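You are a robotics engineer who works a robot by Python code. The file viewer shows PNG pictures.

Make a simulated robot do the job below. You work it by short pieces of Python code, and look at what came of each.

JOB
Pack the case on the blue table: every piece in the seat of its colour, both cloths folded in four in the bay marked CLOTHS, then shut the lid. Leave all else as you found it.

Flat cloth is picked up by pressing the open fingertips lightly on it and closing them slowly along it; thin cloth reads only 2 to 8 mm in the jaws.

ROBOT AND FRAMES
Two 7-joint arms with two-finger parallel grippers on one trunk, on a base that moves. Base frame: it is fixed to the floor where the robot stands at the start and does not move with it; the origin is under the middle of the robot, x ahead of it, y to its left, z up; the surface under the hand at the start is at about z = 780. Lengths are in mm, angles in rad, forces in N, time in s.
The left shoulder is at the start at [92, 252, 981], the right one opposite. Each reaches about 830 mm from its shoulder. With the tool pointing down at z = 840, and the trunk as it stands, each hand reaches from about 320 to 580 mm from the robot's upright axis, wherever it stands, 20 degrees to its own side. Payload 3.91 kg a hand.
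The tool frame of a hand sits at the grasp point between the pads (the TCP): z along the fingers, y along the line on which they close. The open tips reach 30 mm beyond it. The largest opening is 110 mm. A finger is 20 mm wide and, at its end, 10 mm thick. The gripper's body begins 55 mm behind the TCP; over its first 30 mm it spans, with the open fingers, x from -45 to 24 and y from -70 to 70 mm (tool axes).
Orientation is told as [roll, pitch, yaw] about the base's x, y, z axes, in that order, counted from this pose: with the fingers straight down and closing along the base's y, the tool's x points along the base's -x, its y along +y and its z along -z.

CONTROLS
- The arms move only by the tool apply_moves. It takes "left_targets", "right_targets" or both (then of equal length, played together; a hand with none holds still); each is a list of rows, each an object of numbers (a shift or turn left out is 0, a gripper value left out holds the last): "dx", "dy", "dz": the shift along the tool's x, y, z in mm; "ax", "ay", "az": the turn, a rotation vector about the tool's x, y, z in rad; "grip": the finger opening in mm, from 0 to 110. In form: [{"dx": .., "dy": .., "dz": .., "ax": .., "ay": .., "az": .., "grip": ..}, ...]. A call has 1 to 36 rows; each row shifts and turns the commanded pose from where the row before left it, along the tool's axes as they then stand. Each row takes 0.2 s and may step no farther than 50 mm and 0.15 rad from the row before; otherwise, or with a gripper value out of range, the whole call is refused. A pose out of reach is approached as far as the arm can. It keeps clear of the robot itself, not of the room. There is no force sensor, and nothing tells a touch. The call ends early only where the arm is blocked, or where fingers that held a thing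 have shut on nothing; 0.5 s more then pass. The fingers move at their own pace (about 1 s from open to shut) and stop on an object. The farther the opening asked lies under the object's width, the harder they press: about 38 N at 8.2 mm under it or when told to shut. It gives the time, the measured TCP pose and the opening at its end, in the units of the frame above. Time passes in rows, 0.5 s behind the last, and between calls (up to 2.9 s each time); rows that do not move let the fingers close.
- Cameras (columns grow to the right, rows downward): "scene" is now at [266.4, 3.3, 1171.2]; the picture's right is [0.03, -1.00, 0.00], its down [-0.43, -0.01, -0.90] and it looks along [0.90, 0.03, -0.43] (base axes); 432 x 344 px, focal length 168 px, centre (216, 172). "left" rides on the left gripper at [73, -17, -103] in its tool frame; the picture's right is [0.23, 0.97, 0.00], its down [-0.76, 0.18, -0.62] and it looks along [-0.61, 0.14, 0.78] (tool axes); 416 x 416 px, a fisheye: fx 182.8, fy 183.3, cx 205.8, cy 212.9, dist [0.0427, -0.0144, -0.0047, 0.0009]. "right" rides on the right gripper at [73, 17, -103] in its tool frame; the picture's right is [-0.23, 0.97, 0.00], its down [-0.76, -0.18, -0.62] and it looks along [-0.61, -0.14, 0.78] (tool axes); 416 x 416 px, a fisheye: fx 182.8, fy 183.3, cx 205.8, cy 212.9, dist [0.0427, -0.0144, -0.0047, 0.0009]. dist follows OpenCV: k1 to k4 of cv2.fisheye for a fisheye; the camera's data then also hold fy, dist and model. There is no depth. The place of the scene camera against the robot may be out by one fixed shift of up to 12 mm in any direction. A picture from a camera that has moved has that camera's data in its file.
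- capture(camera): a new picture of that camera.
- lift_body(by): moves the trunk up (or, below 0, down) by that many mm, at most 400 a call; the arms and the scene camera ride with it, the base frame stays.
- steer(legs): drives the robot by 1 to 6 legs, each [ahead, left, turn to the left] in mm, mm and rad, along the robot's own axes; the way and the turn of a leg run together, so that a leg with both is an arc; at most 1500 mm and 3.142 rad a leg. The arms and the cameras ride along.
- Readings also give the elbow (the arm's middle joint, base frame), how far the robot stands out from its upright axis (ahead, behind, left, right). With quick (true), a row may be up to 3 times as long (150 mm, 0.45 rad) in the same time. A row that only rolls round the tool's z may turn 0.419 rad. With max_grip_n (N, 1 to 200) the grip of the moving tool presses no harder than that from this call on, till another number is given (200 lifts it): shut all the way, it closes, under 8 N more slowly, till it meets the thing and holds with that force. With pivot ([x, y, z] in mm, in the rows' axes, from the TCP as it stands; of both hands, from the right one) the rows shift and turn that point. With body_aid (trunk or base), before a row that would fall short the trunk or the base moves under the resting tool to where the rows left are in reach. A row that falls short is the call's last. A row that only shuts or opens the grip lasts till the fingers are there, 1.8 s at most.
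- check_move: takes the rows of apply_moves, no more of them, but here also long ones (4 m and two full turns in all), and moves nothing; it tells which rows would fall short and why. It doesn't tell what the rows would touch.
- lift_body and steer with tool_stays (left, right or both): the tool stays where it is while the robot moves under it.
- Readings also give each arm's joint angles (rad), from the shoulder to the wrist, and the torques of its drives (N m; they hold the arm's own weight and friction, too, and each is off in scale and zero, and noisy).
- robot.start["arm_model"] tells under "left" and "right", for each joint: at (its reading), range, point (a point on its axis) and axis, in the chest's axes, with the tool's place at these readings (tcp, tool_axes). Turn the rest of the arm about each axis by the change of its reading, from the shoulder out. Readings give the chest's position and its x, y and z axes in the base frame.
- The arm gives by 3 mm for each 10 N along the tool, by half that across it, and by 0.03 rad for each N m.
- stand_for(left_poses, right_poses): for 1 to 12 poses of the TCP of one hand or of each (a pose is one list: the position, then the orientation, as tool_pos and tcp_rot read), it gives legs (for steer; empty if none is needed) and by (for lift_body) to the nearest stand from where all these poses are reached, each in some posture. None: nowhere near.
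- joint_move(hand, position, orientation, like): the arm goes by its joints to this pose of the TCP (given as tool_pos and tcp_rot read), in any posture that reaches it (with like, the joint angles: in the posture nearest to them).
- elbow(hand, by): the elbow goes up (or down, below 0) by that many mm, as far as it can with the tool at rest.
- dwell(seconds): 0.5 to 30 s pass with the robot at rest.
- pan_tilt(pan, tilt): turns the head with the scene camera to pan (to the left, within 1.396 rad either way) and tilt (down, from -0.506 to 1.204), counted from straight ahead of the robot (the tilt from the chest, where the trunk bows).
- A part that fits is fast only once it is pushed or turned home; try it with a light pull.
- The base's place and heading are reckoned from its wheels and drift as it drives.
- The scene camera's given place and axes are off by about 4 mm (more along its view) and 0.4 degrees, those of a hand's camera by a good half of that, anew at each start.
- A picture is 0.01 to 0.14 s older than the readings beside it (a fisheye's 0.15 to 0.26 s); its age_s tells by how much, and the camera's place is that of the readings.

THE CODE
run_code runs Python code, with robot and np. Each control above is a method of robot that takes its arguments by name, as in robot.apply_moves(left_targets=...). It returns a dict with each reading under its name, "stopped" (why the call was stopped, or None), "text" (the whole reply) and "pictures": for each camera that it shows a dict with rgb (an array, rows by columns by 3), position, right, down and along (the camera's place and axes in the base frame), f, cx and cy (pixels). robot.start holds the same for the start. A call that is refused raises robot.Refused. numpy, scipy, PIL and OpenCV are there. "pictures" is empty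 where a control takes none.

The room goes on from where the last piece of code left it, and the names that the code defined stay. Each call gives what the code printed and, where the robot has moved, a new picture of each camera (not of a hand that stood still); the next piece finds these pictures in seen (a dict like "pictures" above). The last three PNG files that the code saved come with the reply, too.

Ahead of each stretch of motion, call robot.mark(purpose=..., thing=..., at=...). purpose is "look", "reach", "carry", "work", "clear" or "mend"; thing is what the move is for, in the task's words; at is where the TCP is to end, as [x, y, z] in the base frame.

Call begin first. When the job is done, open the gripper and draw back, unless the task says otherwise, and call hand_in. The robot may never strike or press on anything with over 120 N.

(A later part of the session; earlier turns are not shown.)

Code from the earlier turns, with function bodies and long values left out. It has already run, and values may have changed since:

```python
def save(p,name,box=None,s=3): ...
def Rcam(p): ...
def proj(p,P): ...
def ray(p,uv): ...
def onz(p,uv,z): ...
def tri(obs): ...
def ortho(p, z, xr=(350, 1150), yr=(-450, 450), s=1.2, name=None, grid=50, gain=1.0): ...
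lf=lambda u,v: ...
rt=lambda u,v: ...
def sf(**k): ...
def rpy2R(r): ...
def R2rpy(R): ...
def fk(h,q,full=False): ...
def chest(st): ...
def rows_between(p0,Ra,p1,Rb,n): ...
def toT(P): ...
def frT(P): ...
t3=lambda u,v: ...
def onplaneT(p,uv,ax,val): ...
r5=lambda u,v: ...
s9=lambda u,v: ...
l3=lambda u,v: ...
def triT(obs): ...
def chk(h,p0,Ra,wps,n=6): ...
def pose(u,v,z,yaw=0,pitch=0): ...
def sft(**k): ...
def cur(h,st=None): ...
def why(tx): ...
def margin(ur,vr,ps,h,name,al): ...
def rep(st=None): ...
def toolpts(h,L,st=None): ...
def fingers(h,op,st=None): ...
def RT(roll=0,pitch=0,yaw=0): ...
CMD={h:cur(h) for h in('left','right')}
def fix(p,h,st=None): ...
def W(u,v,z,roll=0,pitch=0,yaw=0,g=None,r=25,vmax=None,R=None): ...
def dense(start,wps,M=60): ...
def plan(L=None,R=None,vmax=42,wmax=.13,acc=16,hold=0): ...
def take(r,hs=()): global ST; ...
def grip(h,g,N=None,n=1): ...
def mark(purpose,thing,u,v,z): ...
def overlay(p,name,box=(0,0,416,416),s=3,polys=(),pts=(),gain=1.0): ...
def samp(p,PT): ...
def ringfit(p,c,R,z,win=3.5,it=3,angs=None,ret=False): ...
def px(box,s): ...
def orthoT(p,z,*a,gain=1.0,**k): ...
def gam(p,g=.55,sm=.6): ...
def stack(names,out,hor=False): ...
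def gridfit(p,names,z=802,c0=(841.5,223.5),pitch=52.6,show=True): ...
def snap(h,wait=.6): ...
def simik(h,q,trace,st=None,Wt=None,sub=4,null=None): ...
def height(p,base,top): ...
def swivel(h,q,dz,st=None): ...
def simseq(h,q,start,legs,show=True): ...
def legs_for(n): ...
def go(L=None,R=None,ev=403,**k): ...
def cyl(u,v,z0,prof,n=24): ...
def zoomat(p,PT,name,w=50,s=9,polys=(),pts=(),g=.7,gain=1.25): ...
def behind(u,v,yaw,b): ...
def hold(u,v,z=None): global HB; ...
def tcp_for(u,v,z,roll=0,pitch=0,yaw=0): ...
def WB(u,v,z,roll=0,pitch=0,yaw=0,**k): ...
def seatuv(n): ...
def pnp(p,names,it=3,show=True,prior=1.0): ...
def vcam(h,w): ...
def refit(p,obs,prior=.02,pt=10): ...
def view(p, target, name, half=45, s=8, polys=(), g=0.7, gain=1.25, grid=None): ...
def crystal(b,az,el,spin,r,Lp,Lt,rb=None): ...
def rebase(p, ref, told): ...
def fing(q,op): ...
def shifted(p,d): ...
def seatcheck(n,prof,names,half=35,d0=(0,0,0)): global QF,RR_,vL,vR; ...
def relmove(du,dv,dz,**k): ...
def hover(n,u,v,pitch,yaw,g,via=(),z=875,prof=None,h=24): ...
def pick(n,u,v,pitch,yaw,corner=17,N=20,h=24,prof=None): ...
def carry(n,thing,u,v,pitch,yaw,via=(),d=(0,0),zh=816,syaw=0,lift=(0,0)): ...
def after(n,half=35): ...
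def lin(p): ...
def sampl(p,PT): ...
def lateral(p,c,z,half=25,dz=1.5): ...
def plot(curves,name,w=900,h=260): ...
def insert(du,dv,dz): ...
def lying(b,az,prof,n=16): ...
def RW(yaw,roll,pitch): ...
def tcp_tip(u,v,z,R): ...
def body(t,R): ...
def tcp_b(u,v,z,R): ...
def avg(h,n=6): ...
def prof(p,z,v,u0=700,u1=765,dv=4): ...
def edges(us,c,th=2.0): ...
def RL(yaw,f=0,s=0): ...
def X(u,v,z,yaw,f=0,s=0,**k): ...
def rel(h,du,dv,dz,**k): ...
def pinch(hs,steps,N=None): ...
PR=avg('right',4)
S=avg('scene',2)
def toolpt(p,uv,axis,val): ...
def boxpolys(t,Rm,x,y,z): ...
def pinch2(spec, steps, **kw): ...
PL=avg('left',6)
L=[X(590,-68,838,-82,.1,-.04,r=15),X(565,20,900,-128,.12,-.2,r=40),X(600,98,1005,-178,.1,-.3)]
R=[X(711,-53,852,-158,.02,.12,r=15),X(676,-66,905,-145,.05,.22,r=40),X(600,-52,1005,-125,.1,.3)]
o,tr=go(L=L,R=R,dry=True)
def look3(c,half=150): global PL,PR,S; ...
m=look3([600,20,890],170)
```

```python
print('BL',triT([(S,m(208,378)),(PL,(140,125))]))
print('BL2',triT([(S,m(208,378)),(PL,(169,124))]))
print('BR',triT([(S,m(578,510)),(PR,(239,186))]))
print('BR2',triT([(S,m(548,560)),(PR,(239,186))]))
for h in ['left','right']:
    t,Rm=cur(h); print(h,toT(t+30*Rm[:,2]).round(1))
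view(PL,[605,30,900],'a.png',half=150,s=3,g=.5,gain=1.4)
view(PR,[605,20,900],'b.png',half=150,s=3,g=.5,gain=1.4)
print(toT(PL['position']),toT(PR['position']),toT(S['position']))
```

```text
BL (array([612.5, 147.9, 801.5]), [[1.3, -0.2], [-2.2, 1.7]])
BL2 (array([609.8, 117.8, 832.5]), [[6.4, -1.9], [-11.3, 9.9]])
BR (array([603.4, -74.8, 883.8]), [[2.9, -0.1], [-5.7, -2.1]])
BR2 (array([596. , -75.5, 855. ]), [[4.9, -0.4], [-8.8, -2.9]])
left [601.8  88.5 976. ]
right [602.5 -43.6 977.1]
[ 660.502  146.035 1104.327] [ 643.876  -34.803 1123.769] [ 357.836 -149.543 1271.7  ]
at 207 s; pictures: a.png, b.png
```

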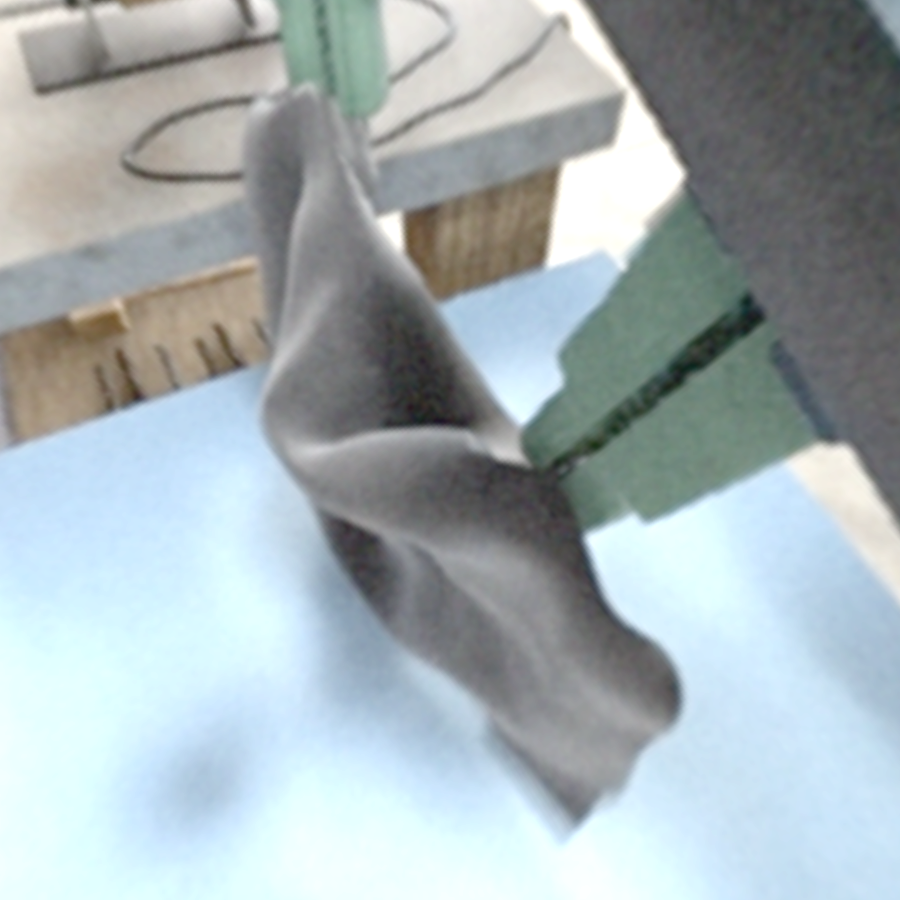

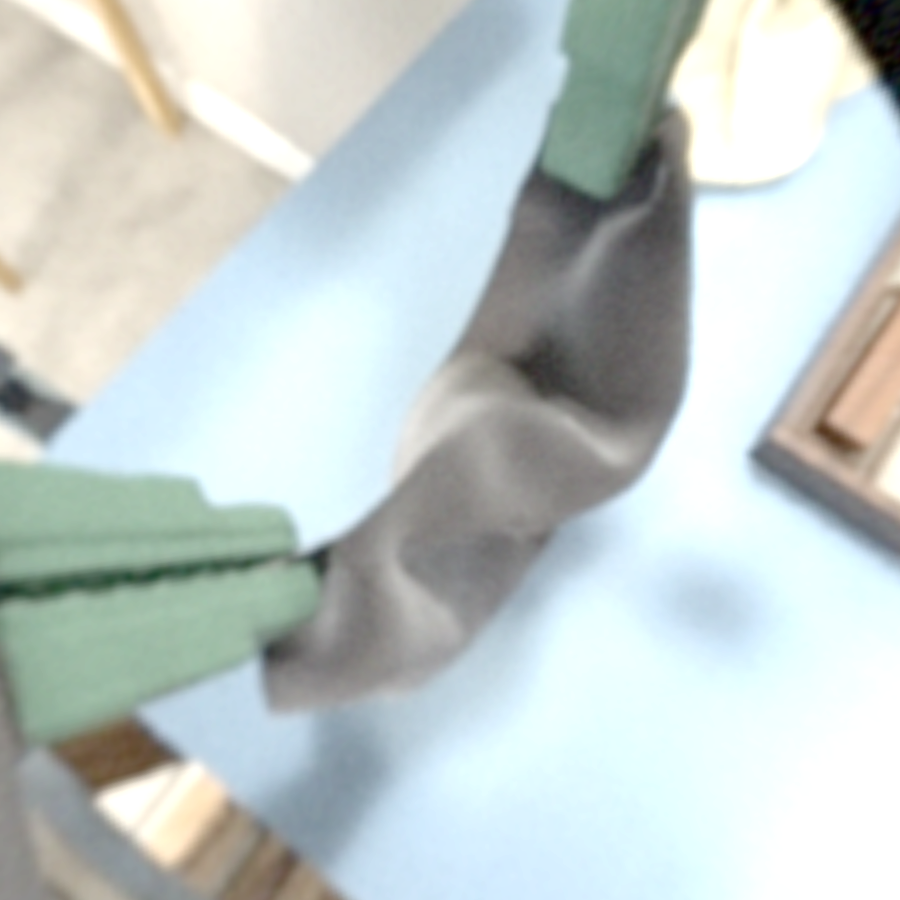

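```python
mark('work','dark cloth',640,100,885)
L=[X(505,104,1000,-180,0,-.25,r=20),X(535,103,975,-180,0,-.22,r=30),X(640,99,885,-180,0,-.12)]
R=[X(505,-56,1000,-120,0,.25,r=20),X(535,-55,975,-120,0,.22,r=30),X(640,-51,885,-118,0,.12)]
o,tr=go(L=L,R=R,dry=True,vmax=28,acc=10)
print([round(np.linalg.norm((a+30*Ra[:,2])-(b+30*Rb[:,2]))) for (a,Ra),(b,Rb) in zip(tr['left'],tr['right'])])
go(L=L,R=R,hold=2,vmax=28,acc=10)
m=look3([600,20,810],150)
```

```text
left elbow maxv 385.0 minz 1091.0 end [ 421.  338. 1091.] margin 0.17 j 4 [ 1.92  1.06 -1.52  1.93  1.56 -1.43 -2.27]
right elbow maxv -369.0 minz 1090.0 end [ 553. -369. 1090.] margin 0.27 j 2 [ 1.99 -0.13 -1.61  1.26 -1.61  1.4   0.3 ]
12 rows; every row is in reach
[134, 136, 140, 144, 145, 145, 144, 144, 143, 143, 143, 143]
left 14 rows; T [639.5  98.7 884.2] err [-0.5 -0.3 -0.8] rpy [0.122 0.    3.141] open 2.2 elbow [ 420.  339. 1095.] q [1.955, 1.066, -1.562, 1.934, 1.566, -1.412, -2.272]
right 14 rows; T [639.8 -51.8 885.5] err [-0.2 -0.8  0.5] rpy [-0.057  0.112 -2.065] open 1.9 elbow [ 554. -372. 1089.] q [1.986, -0.126, -1.599, 1.267, -1.621, 1.407, 0.304]
at 210 s; pictures: scene, right, left, a.png, b.png, c.png
```

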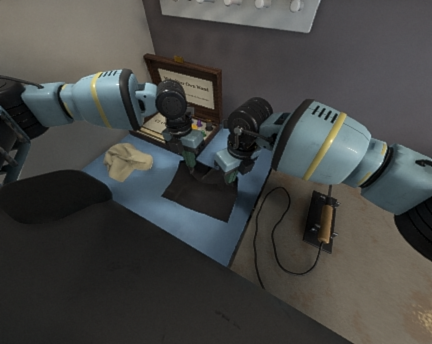

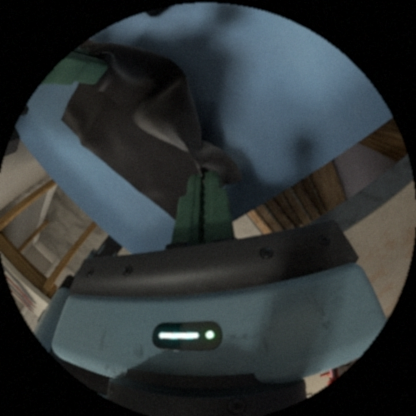

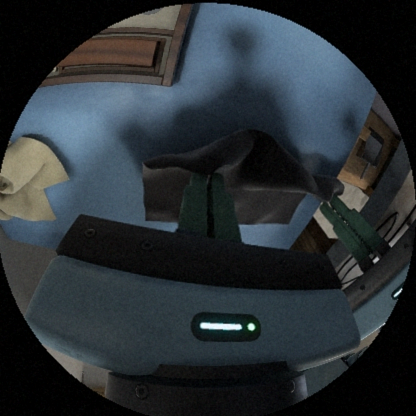

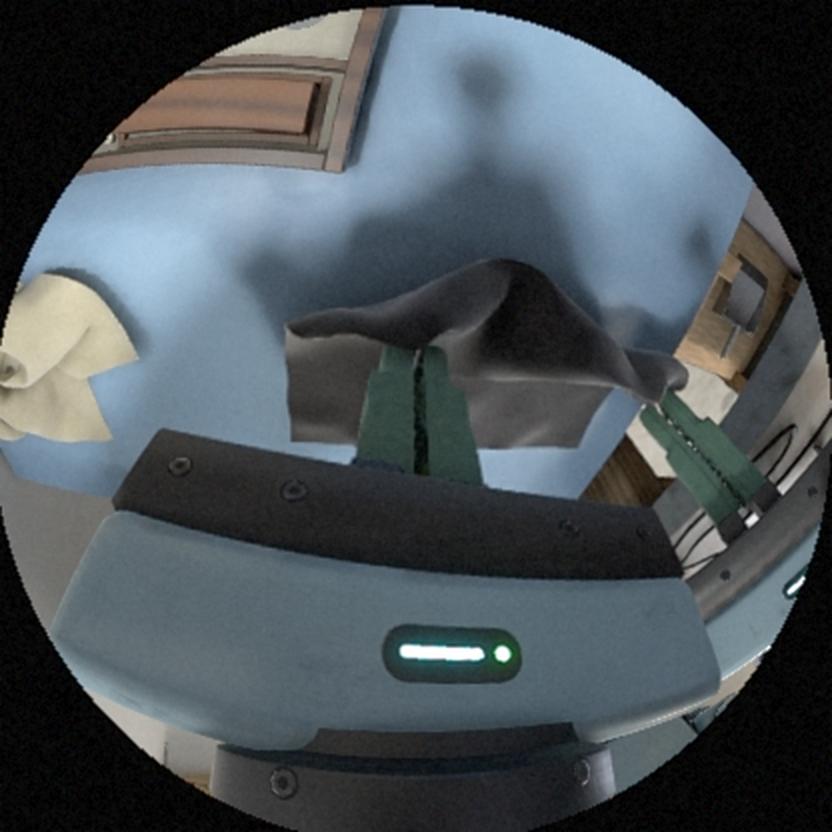

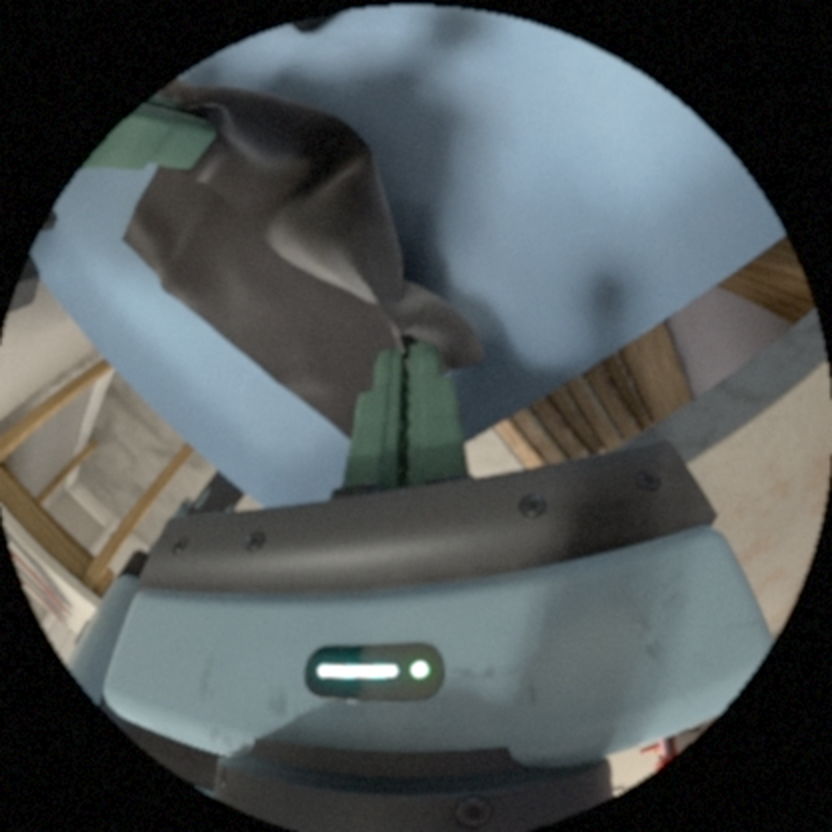

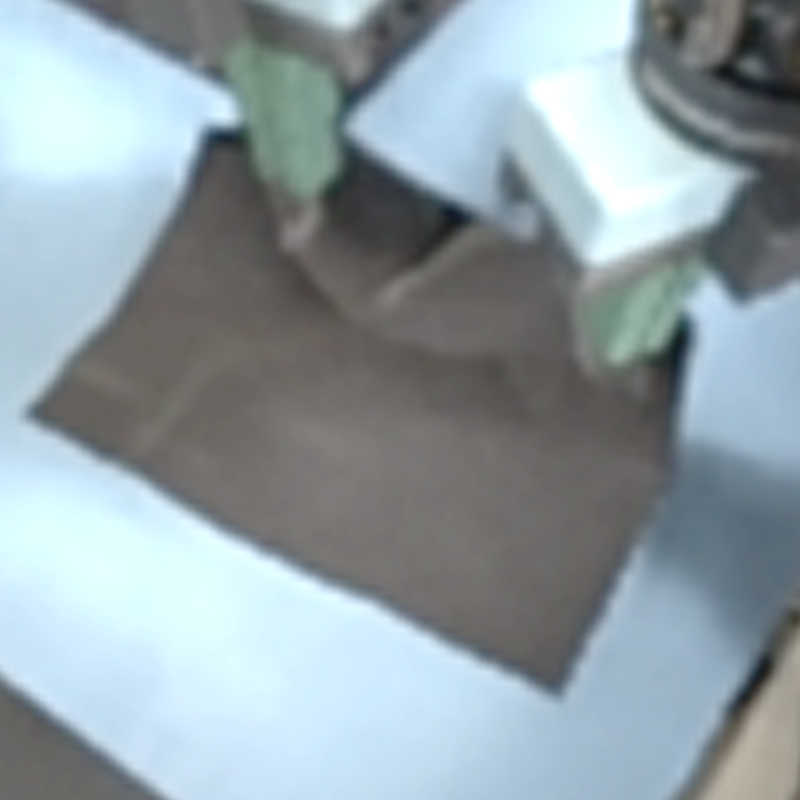

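```python
orthoT(PL,783,(500,720),(-120,190),3,'a.png',gain=2.2,grid=20)
orthoT(S,783,(500,720),(-120,190),3,'b.png',gain=2.2,grid=20)
orthoT(PR,783,(500,720),(-120,190),3,'c.png',gain=2.2,grid=20)
for h in ['left','right']:
    t,Rm=cur(h); print(h,toT(t+30*Rm[:,2]).round(1))
```

```text
left [639.5  95.1 854.4]
right [639.8 -48.1 855.7]
at 210 s; pictures: a.png, b.png, c.png
```

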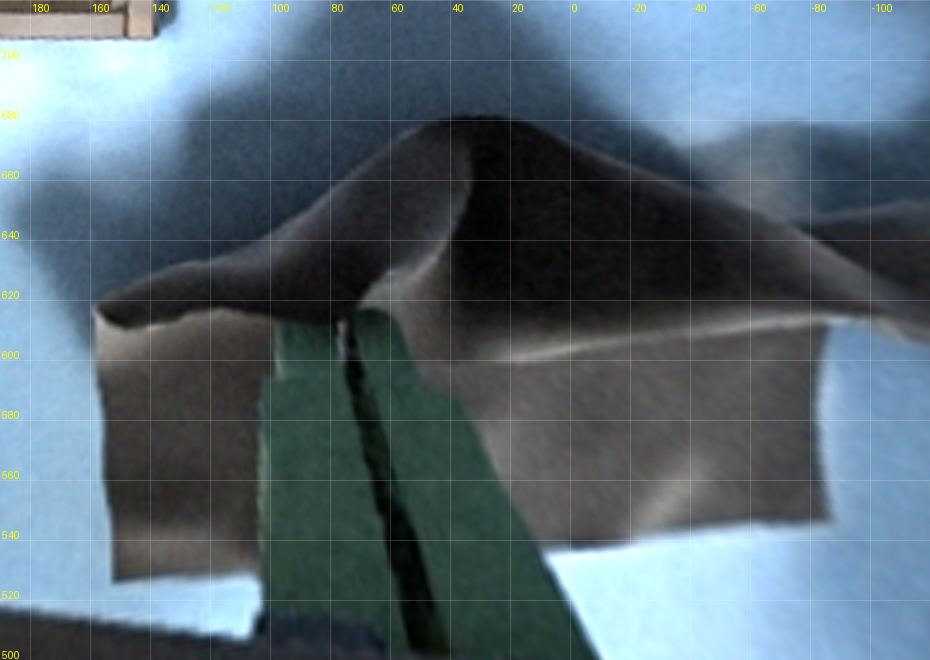

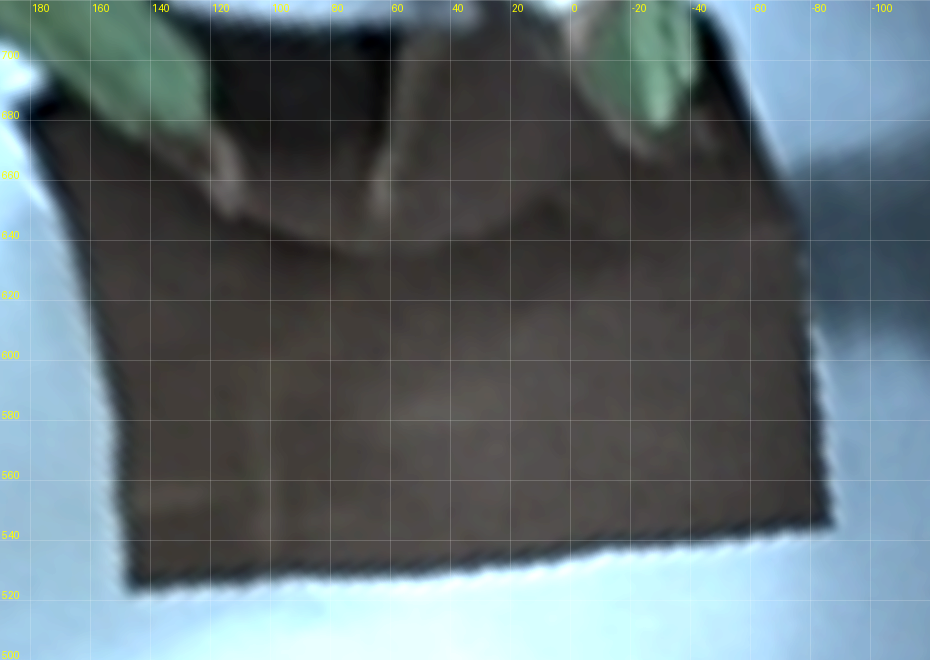

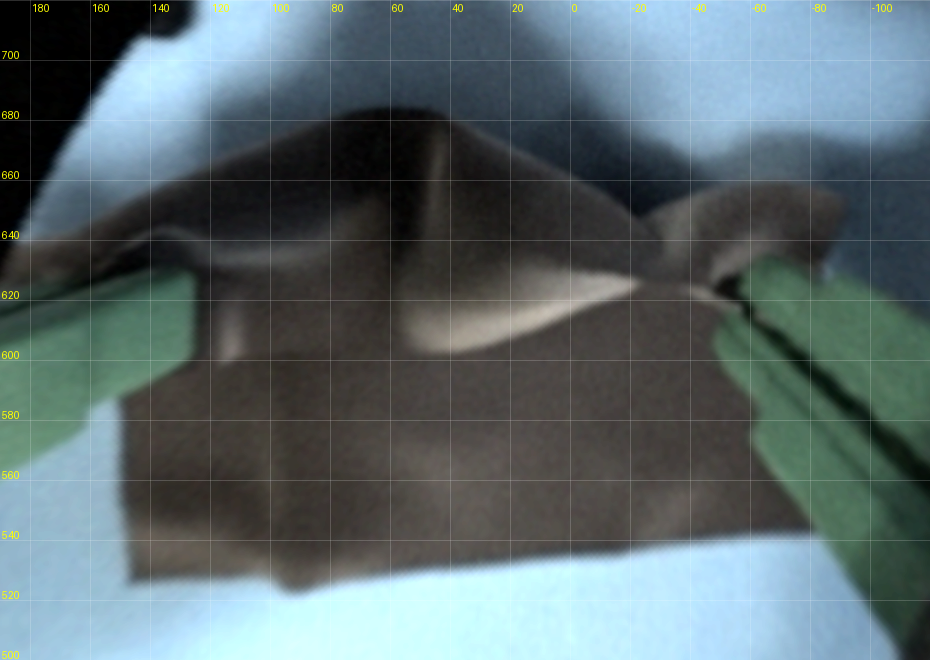

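```python
mark('work','dark cloth',545,106,828)
L=[X(615,104,884,-178,0,-.08,r=25),X(560,106,858,-176,0,-.03,r=20),X(544,106,828,-175.4,0,0)]
R=[X(625,-57,882,-116,0,.08,r=25),X(582,-60,858,-114,0,.03,r=20),X(571,-60,828,-112,0,0)]
o,tr=go(L=L,R=R,dry=True,vmax=20,acc=8)
print([round(np.linalg.norm((a+30*Ra[:,2])-(b+30*Rb[:,2]))) for (a,Ra),(b,Rb) in zip(tr['left'],tr['right'])])
go(L=L,R=R,hold=2,vmax=20,acc=8)
m=look3([590,30,800],150)
orthoT(PL,786,(500,720),(-120,190),3,'a.png',gain=2.2,grid=20)
orthoT(PR,786,(500,720),(-120,190),3,'b.png',gain=2.2,grid=20)
```

```text
left elbow maxv 361.0 minz 1081.0 end [ 381.  361. 1081.] margin 0.26 j 4 [ 1.85  1.19 -1.67  2.26  1.31 -1.39 -1.96]
right elbow maxv -364.0 minz 1067.0 end [ 550. -364. 1067.] margin 0.25 j 2 [ 1.93 -0.15 -1.72  1.44 -1.69  1.42  0.41]
8 rows; every row is in reach
[147, 155, 159, 162, 165, 167, 168, 168]
left 10 rows; T [543.7 105.3 826.8] err [-0.3 -0.7 -1.2] rpy [ 0.002 -0.004  3.228] open 2.2 elbow [ 381.  360. 1077.] q [1.822, 1.19, -1.641, 2.253, 1.312, -1.4, -1.958]
right 10 rows; T [571.  -60.9 828.6] err [ 0.  -0.9  0.6] rpy [-0.002  0.005 -1.957] open 1.9 elbow [ 550. -366. 1066.] q [1.929, -0.143, -1.721, 1.447, -1.693, 1.421, 0.415]
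at 212 s; pictures: scene, right, left, c.png, a.png, b.png
```

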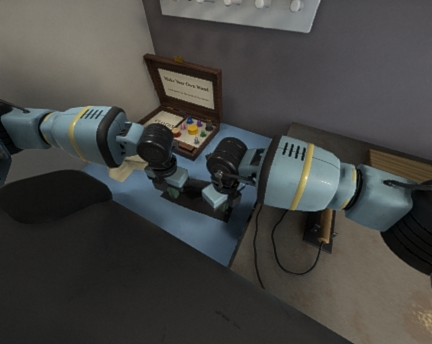

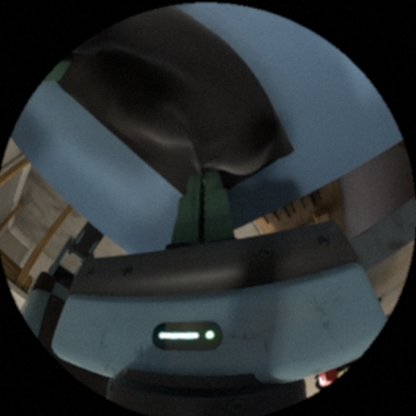

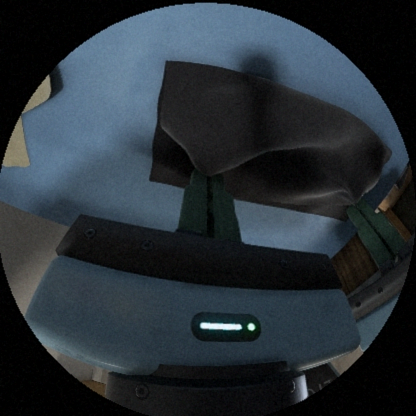

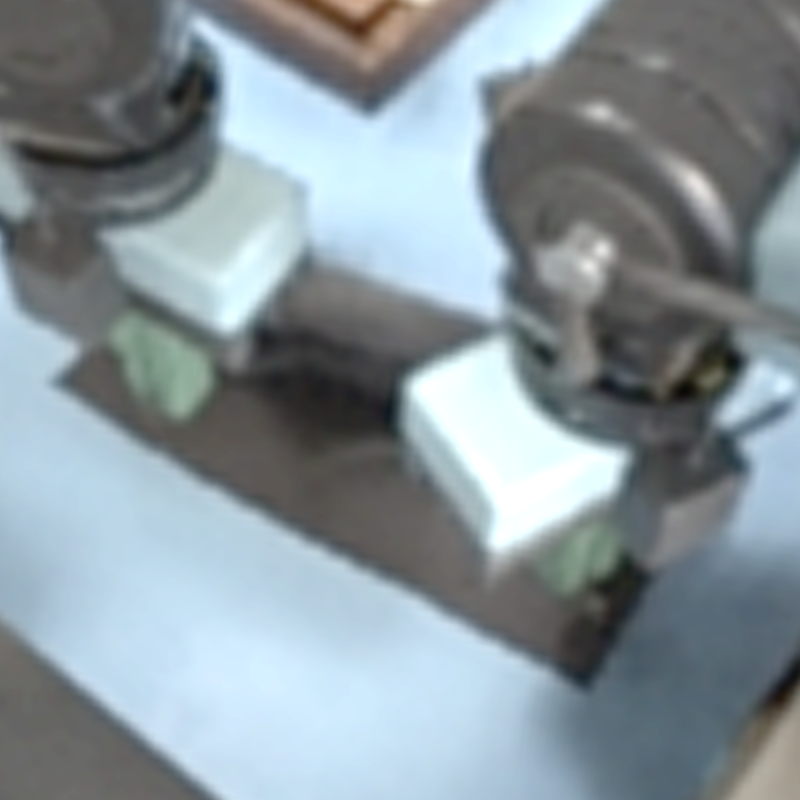

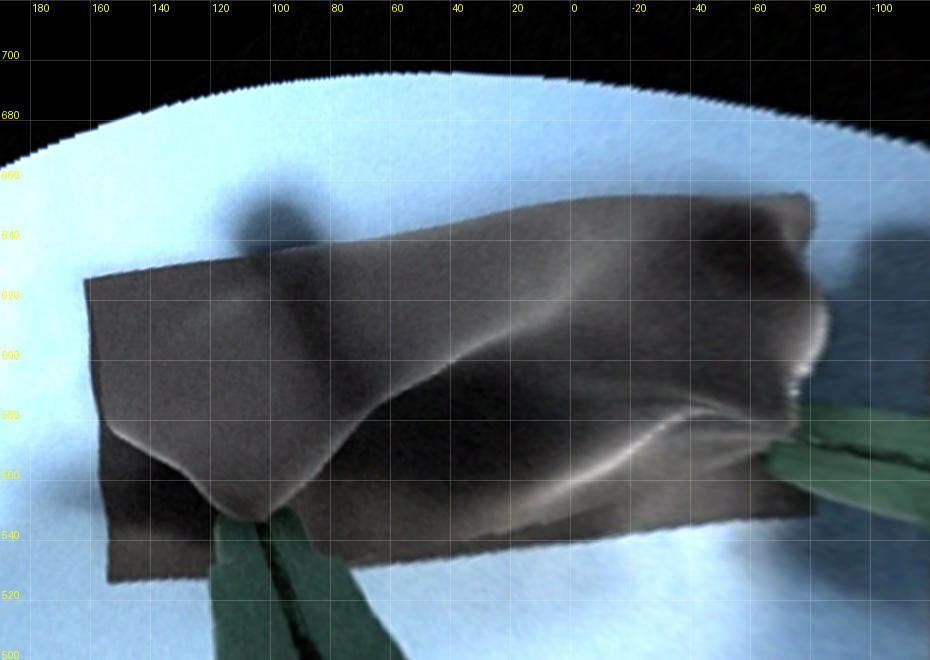

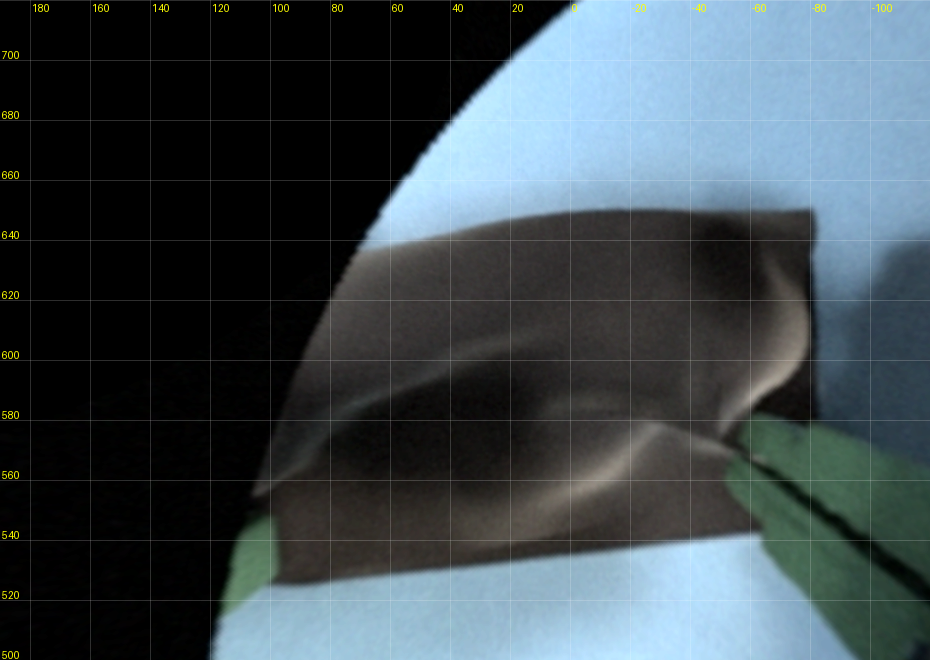

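```python
go(L=[X(543,107,814.5,-175.4)],R=[X(572,-61,811.5,-112)],acc=4,vmax=8,hold=1)
```

```text
left 4 rows; T [542.1 106.1 814.5] err [-0.9 -0.9  0. ] rpy [ 0.    -0.002  3.228] open 2.2 elbow [ 382.  359. 1077.] q [1.838, 1.187, -1.7, 2.244, 1.286, -1.361, -1.953]
right 4 rows; T [571.4 -61.3 814.3] err [-0.6 -0.3  2.8] rpy [-0.003  0.004 -1.957] open 1.9 elbow [ 549. -365. 1058.] q [1.906, -0.147, -1.738, 1.428, -1.709, 1.403, 0.405]
at 213 s; pictures: scene, right, left
```

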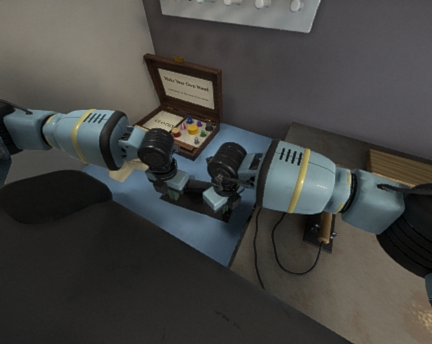

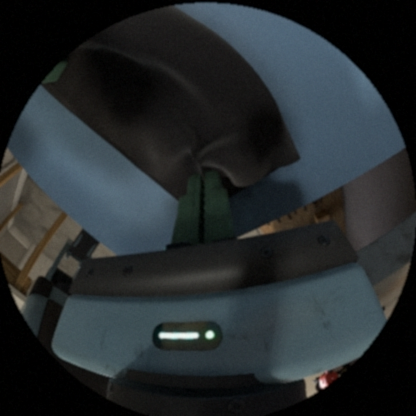

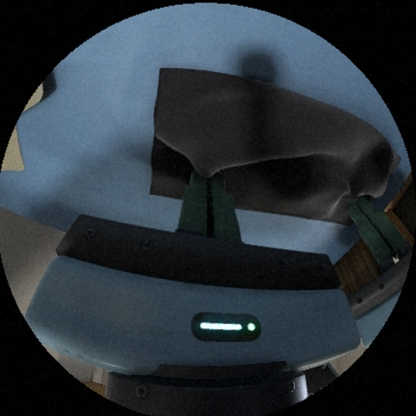

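```python
def spread(spec,n=6):
    # spec: hand -> (shift in T, from opening, to opening)
    out={}
    for h,(d,g0,g1) in spec.items():
        dl=CMD[h][1].T@(frT(d)-frT([0,0,0]))/n
        out[h+'_targets']=[dict(dx=float(dl[0]),dy=float(dl[1]),dz=float(dl[2]),grip=float(g0+(g1-g0)*(i+1)/n)) for i in range(n)]
    r=robot.apply_moves(**out); take(r)
    for h,(d,g0,g1) in spec.items():
        CMD[h]=(CMD[h][0]+frT(d)-frT([0,0,0]),CMD[h][1]); print(h,'open',r[h+'_opening'],'err',toT(cur(h)[0]-CMD[h][0]).round(1),r['stopped'],'t',r['time'])
mark('clear','dark cloth',545,125,890)
spread({'left':([-1.3,16,-1],2,36),'right':([-3,0,1.5],2,26)})
go(L=[rel('left',0,0,25,r=10),X(545,125,890,-175,0,-.05)],R=[rel('right',0,0,25,r=10),X(568,-66,890,-118,0,.05)],hold=2)
m=look3([590,30,800],150)
orthoT(PL,786,(500,720),(-120,190),3,'a.png',gain=2.2,grid=20)
orthoT(PR,786,(500,720),(-120,190),3,'b.png',gain=2.2,grid=20)
```

```text
left open 35.5 err [-0.9 -1.7  0.5] None t 214.3
right open 25.6 err [-0.4 -0.5  0. ] None t 214.3
left 6 rows; T [544.7 124.1 889.7] err [-0.3 -0.9 -0.3] rpy [ 0.049 -0.005  3.228] open 35.5 elbow [ 354.  375. 1101.] q [1.946, 1.295, -1.562, 2.283, 1.499, -1.47, -2.058]
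right 6 rows; T [567.7 -66.6 890.7] err [-0.3 -0.6  0.7] rpy [-0.021  0.042 -2.06 ] open 25.6 elbow [ 557. -383. 1095.] q [2.012, -0.089, -1.618, 1.552, -1.632, 1.482, 0.553]
at 216 s; pictures: scene, right, left, c.png, a.png, b.png
```

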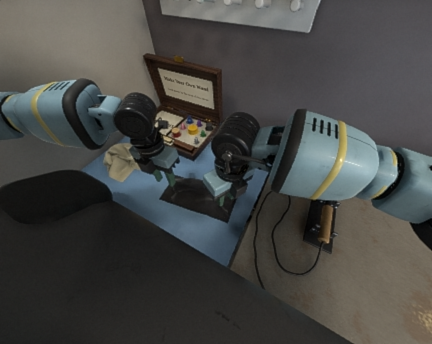

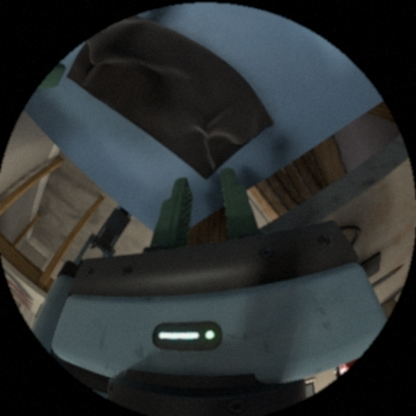

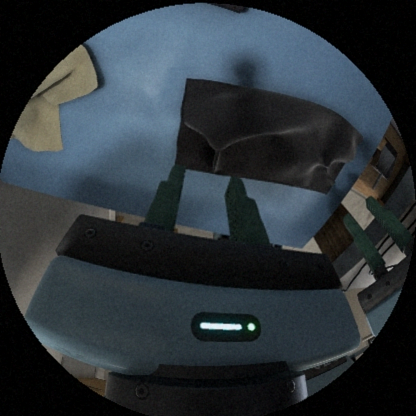

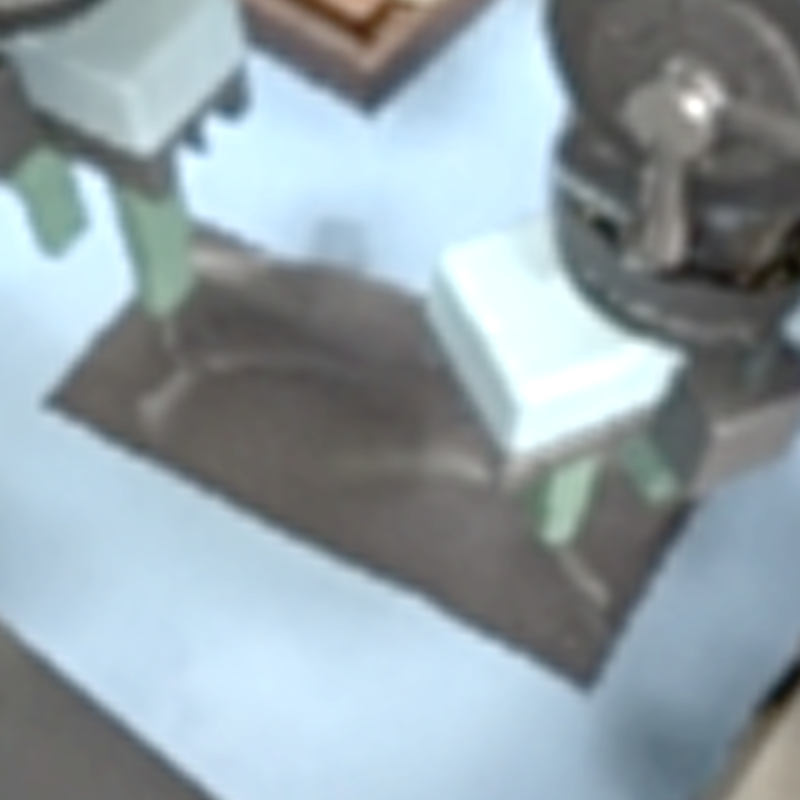

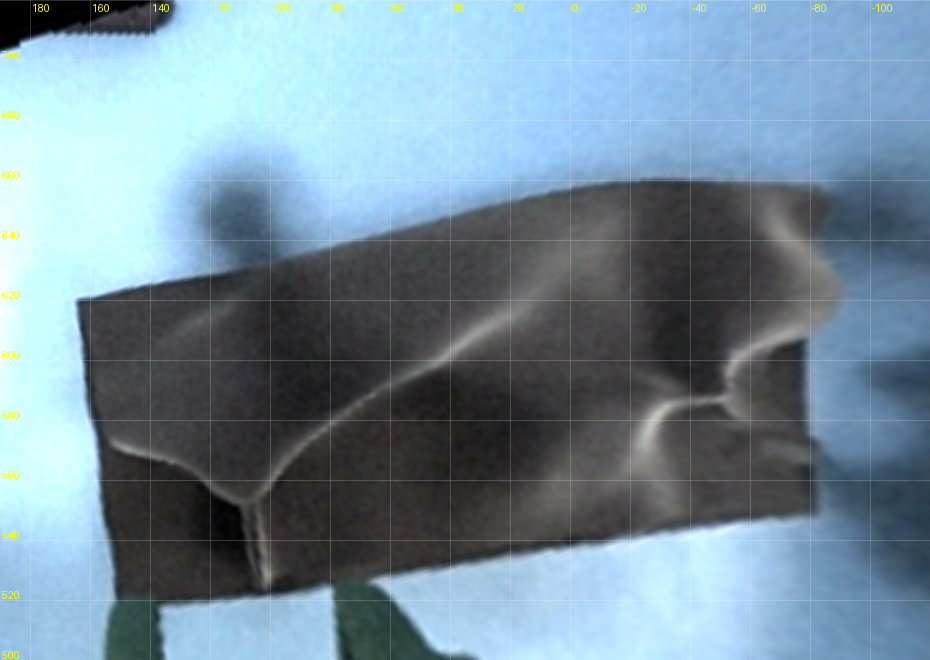

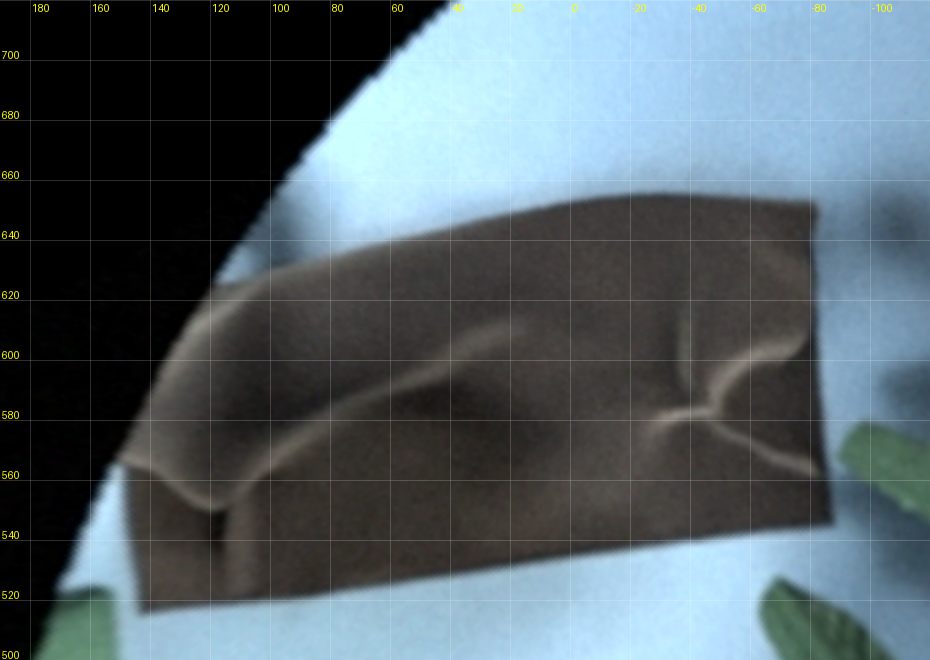

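```python
PL=avg('left',12); PR=avg('right',8); S=avg('scene',4)
view(PL,[555,115,790],'l1.png',half=60,s=4.5,g=.5,gain=1.7)
view(PR,[555,115,790],'l2.png',half=60,s=4.5,g=.5,gain=1.7)
view(S,[555,115,790],'l3.png',half=60,s=4.5,g=.5,gain=1.7)
stack(['l1.png','l2.png','l3.png'],'a.png',True)
view(PL,[585,-55,790],'l1.png',half=60,s=4.5,g=.5,gain=1.7)
view(PR,[585,-55,790],'l2.png',half=60,s=4.5,g=.5,gain=1.7)
view(S,[585,-55,790],'l3.png',half=60,s=4.5,g=.5,gain=1.7)
stack(['l1.png','l2.png','l3.png'],'b.png',True)
print(toT(PL['position']),toT(PR['position']))
def at(p,u,v,z=786): return proj(p,frT([u,v,z]))
print('left apex',triT([(PL,at(PL,552.5,108)),(PR,at(PR,550,118))]))
print('left pleat end',triT([(PL,at(PL,524,102)),(PR,at(PR,522,110))]))
print('left edge',triT([(PL,at(PL,572,153)),(PR,at(PR,566,151))]))
print('mid ridge',triT([(PL,at(PL,600,45)),(PR,at(PR,598,43))]))
print('right apex',triT([(PL,at(PL,586,-52)),(PR,at(PR,582,-47))]))
```

```text
[615.581 152.142 991.39 ] [616.814 -15.028 996.295]
left apex (array([554.8, 110.4, 797.7]), [[-0.3, 1.0], [0.7, -0.7]])
left pleat end (array([527.2, 104.1, 795.4]), [[-0.2, 0.7], [0.5, -0.6]])
left edge (array([568.4, 152.9, 783.1]), [[-0.6, 2.6], [1.7, -1.8]])
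mid ridge (array([598.8,  43.7, 783.6]), [[-0.3, 0.8], [0.7, -0.7]])
right apex (array([584.9, -45.9, 792.5]), [[-0.5, 1.2], [1.2, -1.2]])
at 216 s; pictures: a.png, b.png
```

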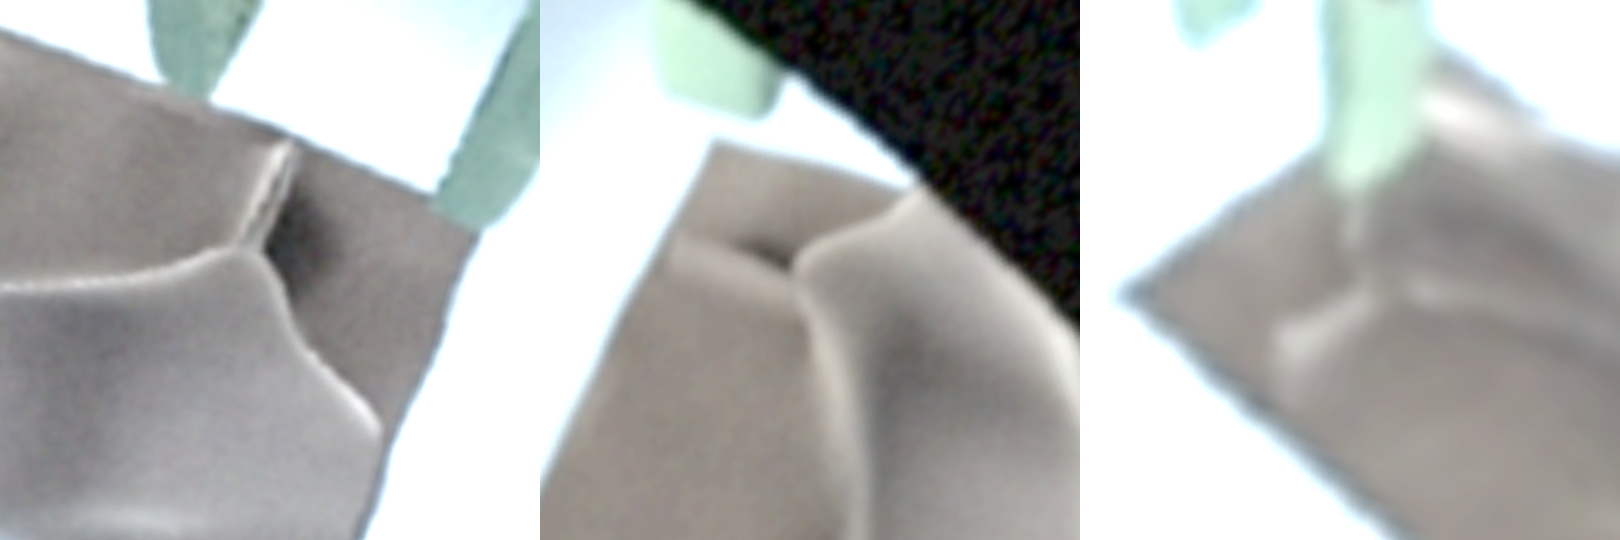

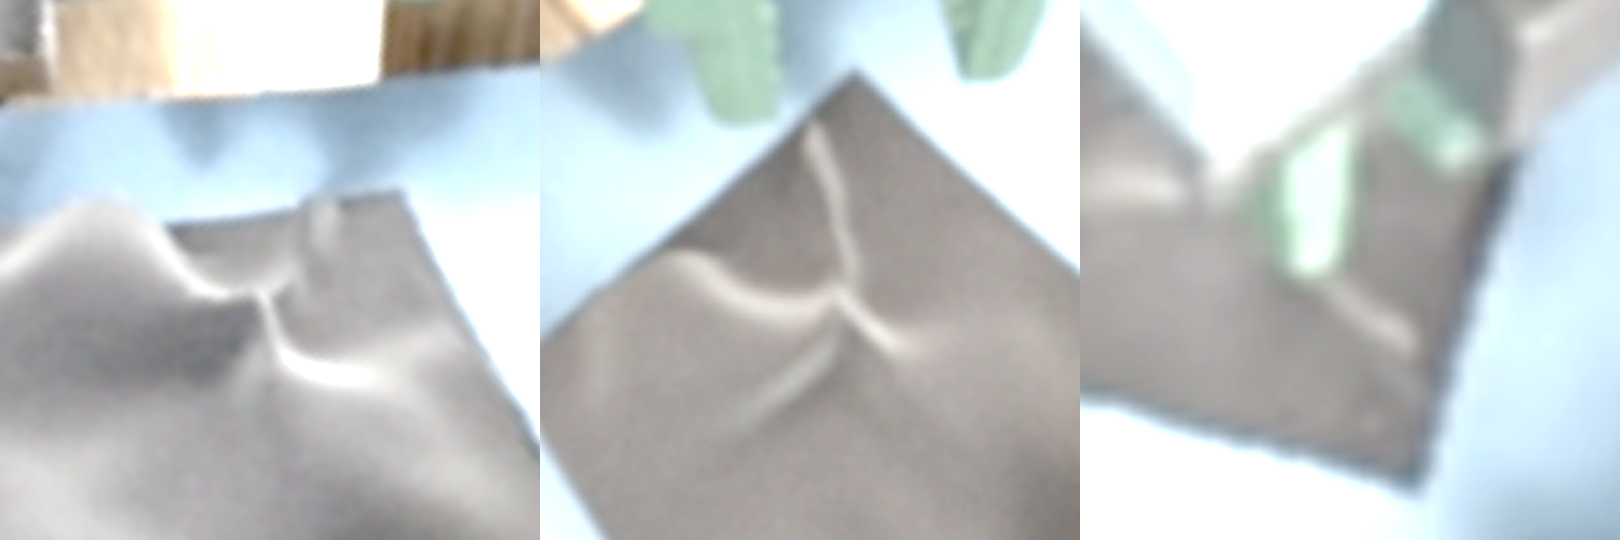

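```python
mark('work','dark cloth',540,106,812)
L=[X(540,106.5,835,-170,g=11,r=6),X(540,106.5,820,-170,r=2),X(540,106.5,812,-170,vmax=5)]
R=[X(571,-66,833,-118,g=11,r=6),X(571,-66,818,-118,r=2),X(571,-66,809.5,-118,vmax=5)]
go(L=L,R=R,acc=10,hold=1)
PL=avg('left',5); PR=avg('right',3)
save(gam(PL,.5,0),'a.png',(100,60,320,280),4); save(gam(PR,.5,0),'b.png',(100,60,320,280),4)
```

```text
left 8 rows; T [539.9 106.  813.5] err [-0.1 -0.5  1.5] rpy [0.004 0.003 3.319] open 10.9 elbow [ 380.  361. 1076.] q [1.822, 1.194, -1.691, 2.255, 1.271, -1.356, -1.857]
right 8 rows; T [570.  -66.7 810.1] err [-1.  -0.7  0.6] rpy [ 0.002  0.002 -2.06 ] open 10.6 elbow [ 549. -370. 1055.] q [1.895, -0.133, -1.742, 1.449, -1.728, 1.403, 0.518]
at 218 s; pictures: scene, right, left, a.png, b.png
```

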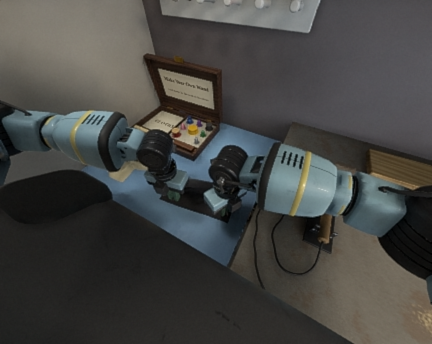

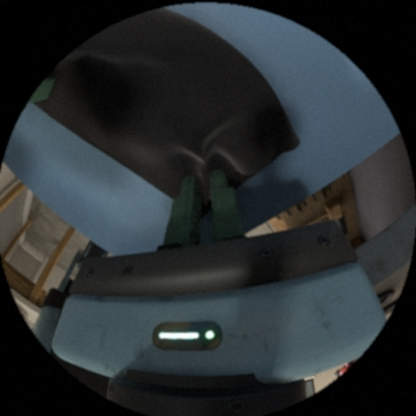

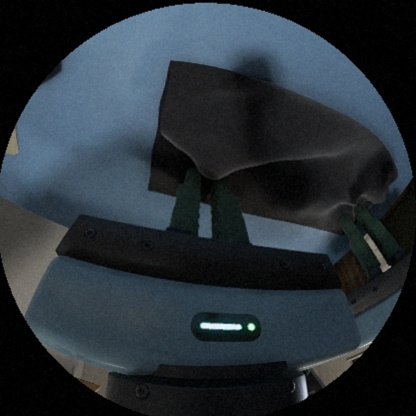

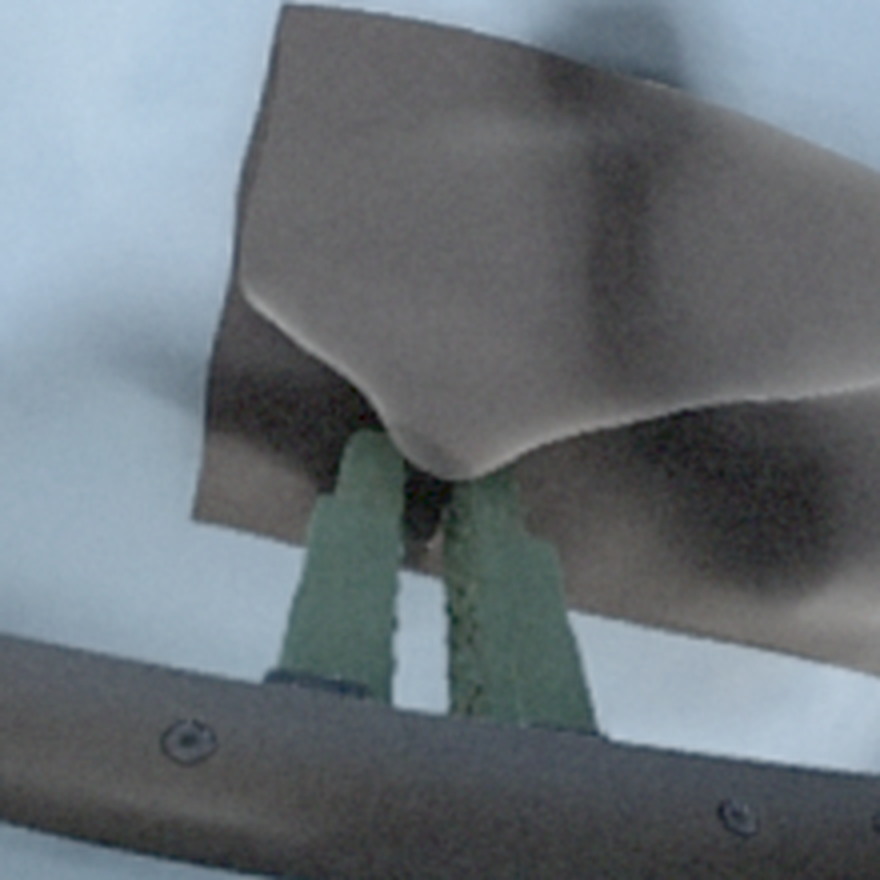

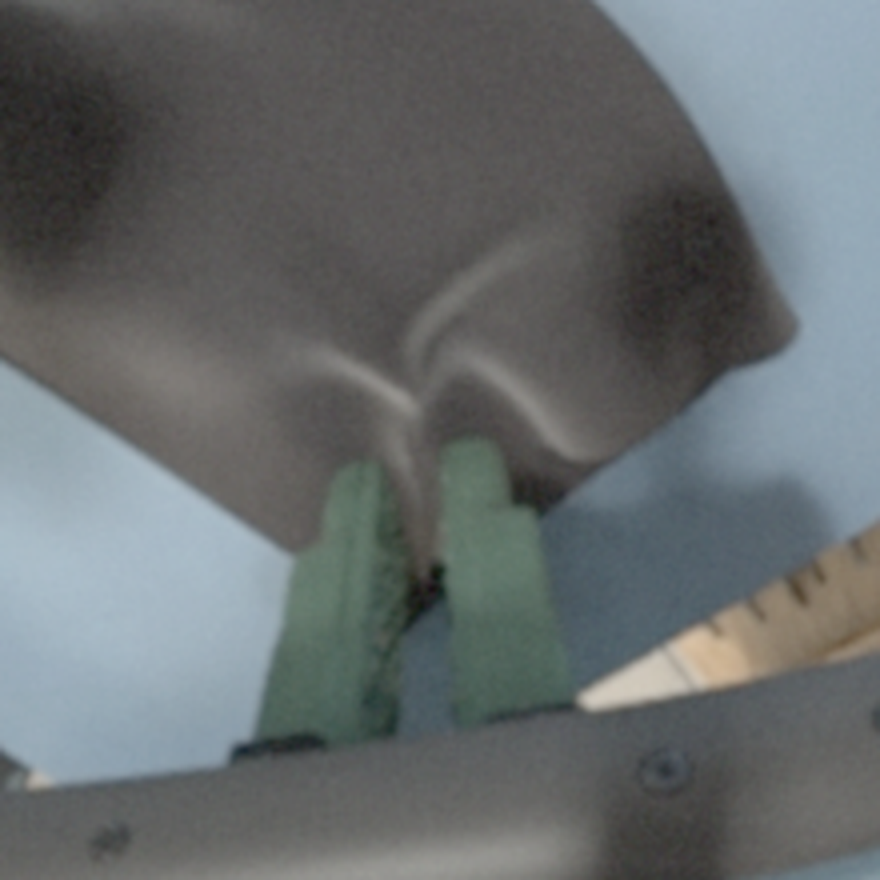

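```python
go(L=[rel('left',0,0,-1)],R=[rel('right',0,0,-2.5)],acc=3,vmax=4)
spread({'left':([-2.4,13.8,0],11,39),'right':([-7,3.7,0],11,27)},7)
PL=avg('left',5); PR=avg('right',3)
save(gam(PL,.5,0),'a.png',(100,60,320,280),4); save(gam(PR,.5,0),'b.png',(100,60,320,280),4)
```

```text
left 1 rows; T [540.  105.8 813.4] err [ 0.  -0.7  2.4] rpy [0.002 0.005 3.321] open 10.9 elbow [ 380.  361. 1076.] q [1.82, 1.192, -1.691, 2.253, 1.271, -1.358, -1.855]
right 1 rows; T [570.  -66.7 809.6] err [-1.  -0.7  2.6] rpy [ 0.002  0.003 -2.06 ] open 10.6 elbow [ 549. -370. 1055.] q [1.895, -0.133, -1.742, 1.447, -1.73, 1.401, 0.518]
left open 39.0 err [-0.  -2.1  2.4] None t 219.8
right open 27.2 err [ 0.2 -1.9  2.6] None t 219.8
at 220 s; pictures: scene, right, left, a.png, b.png
```

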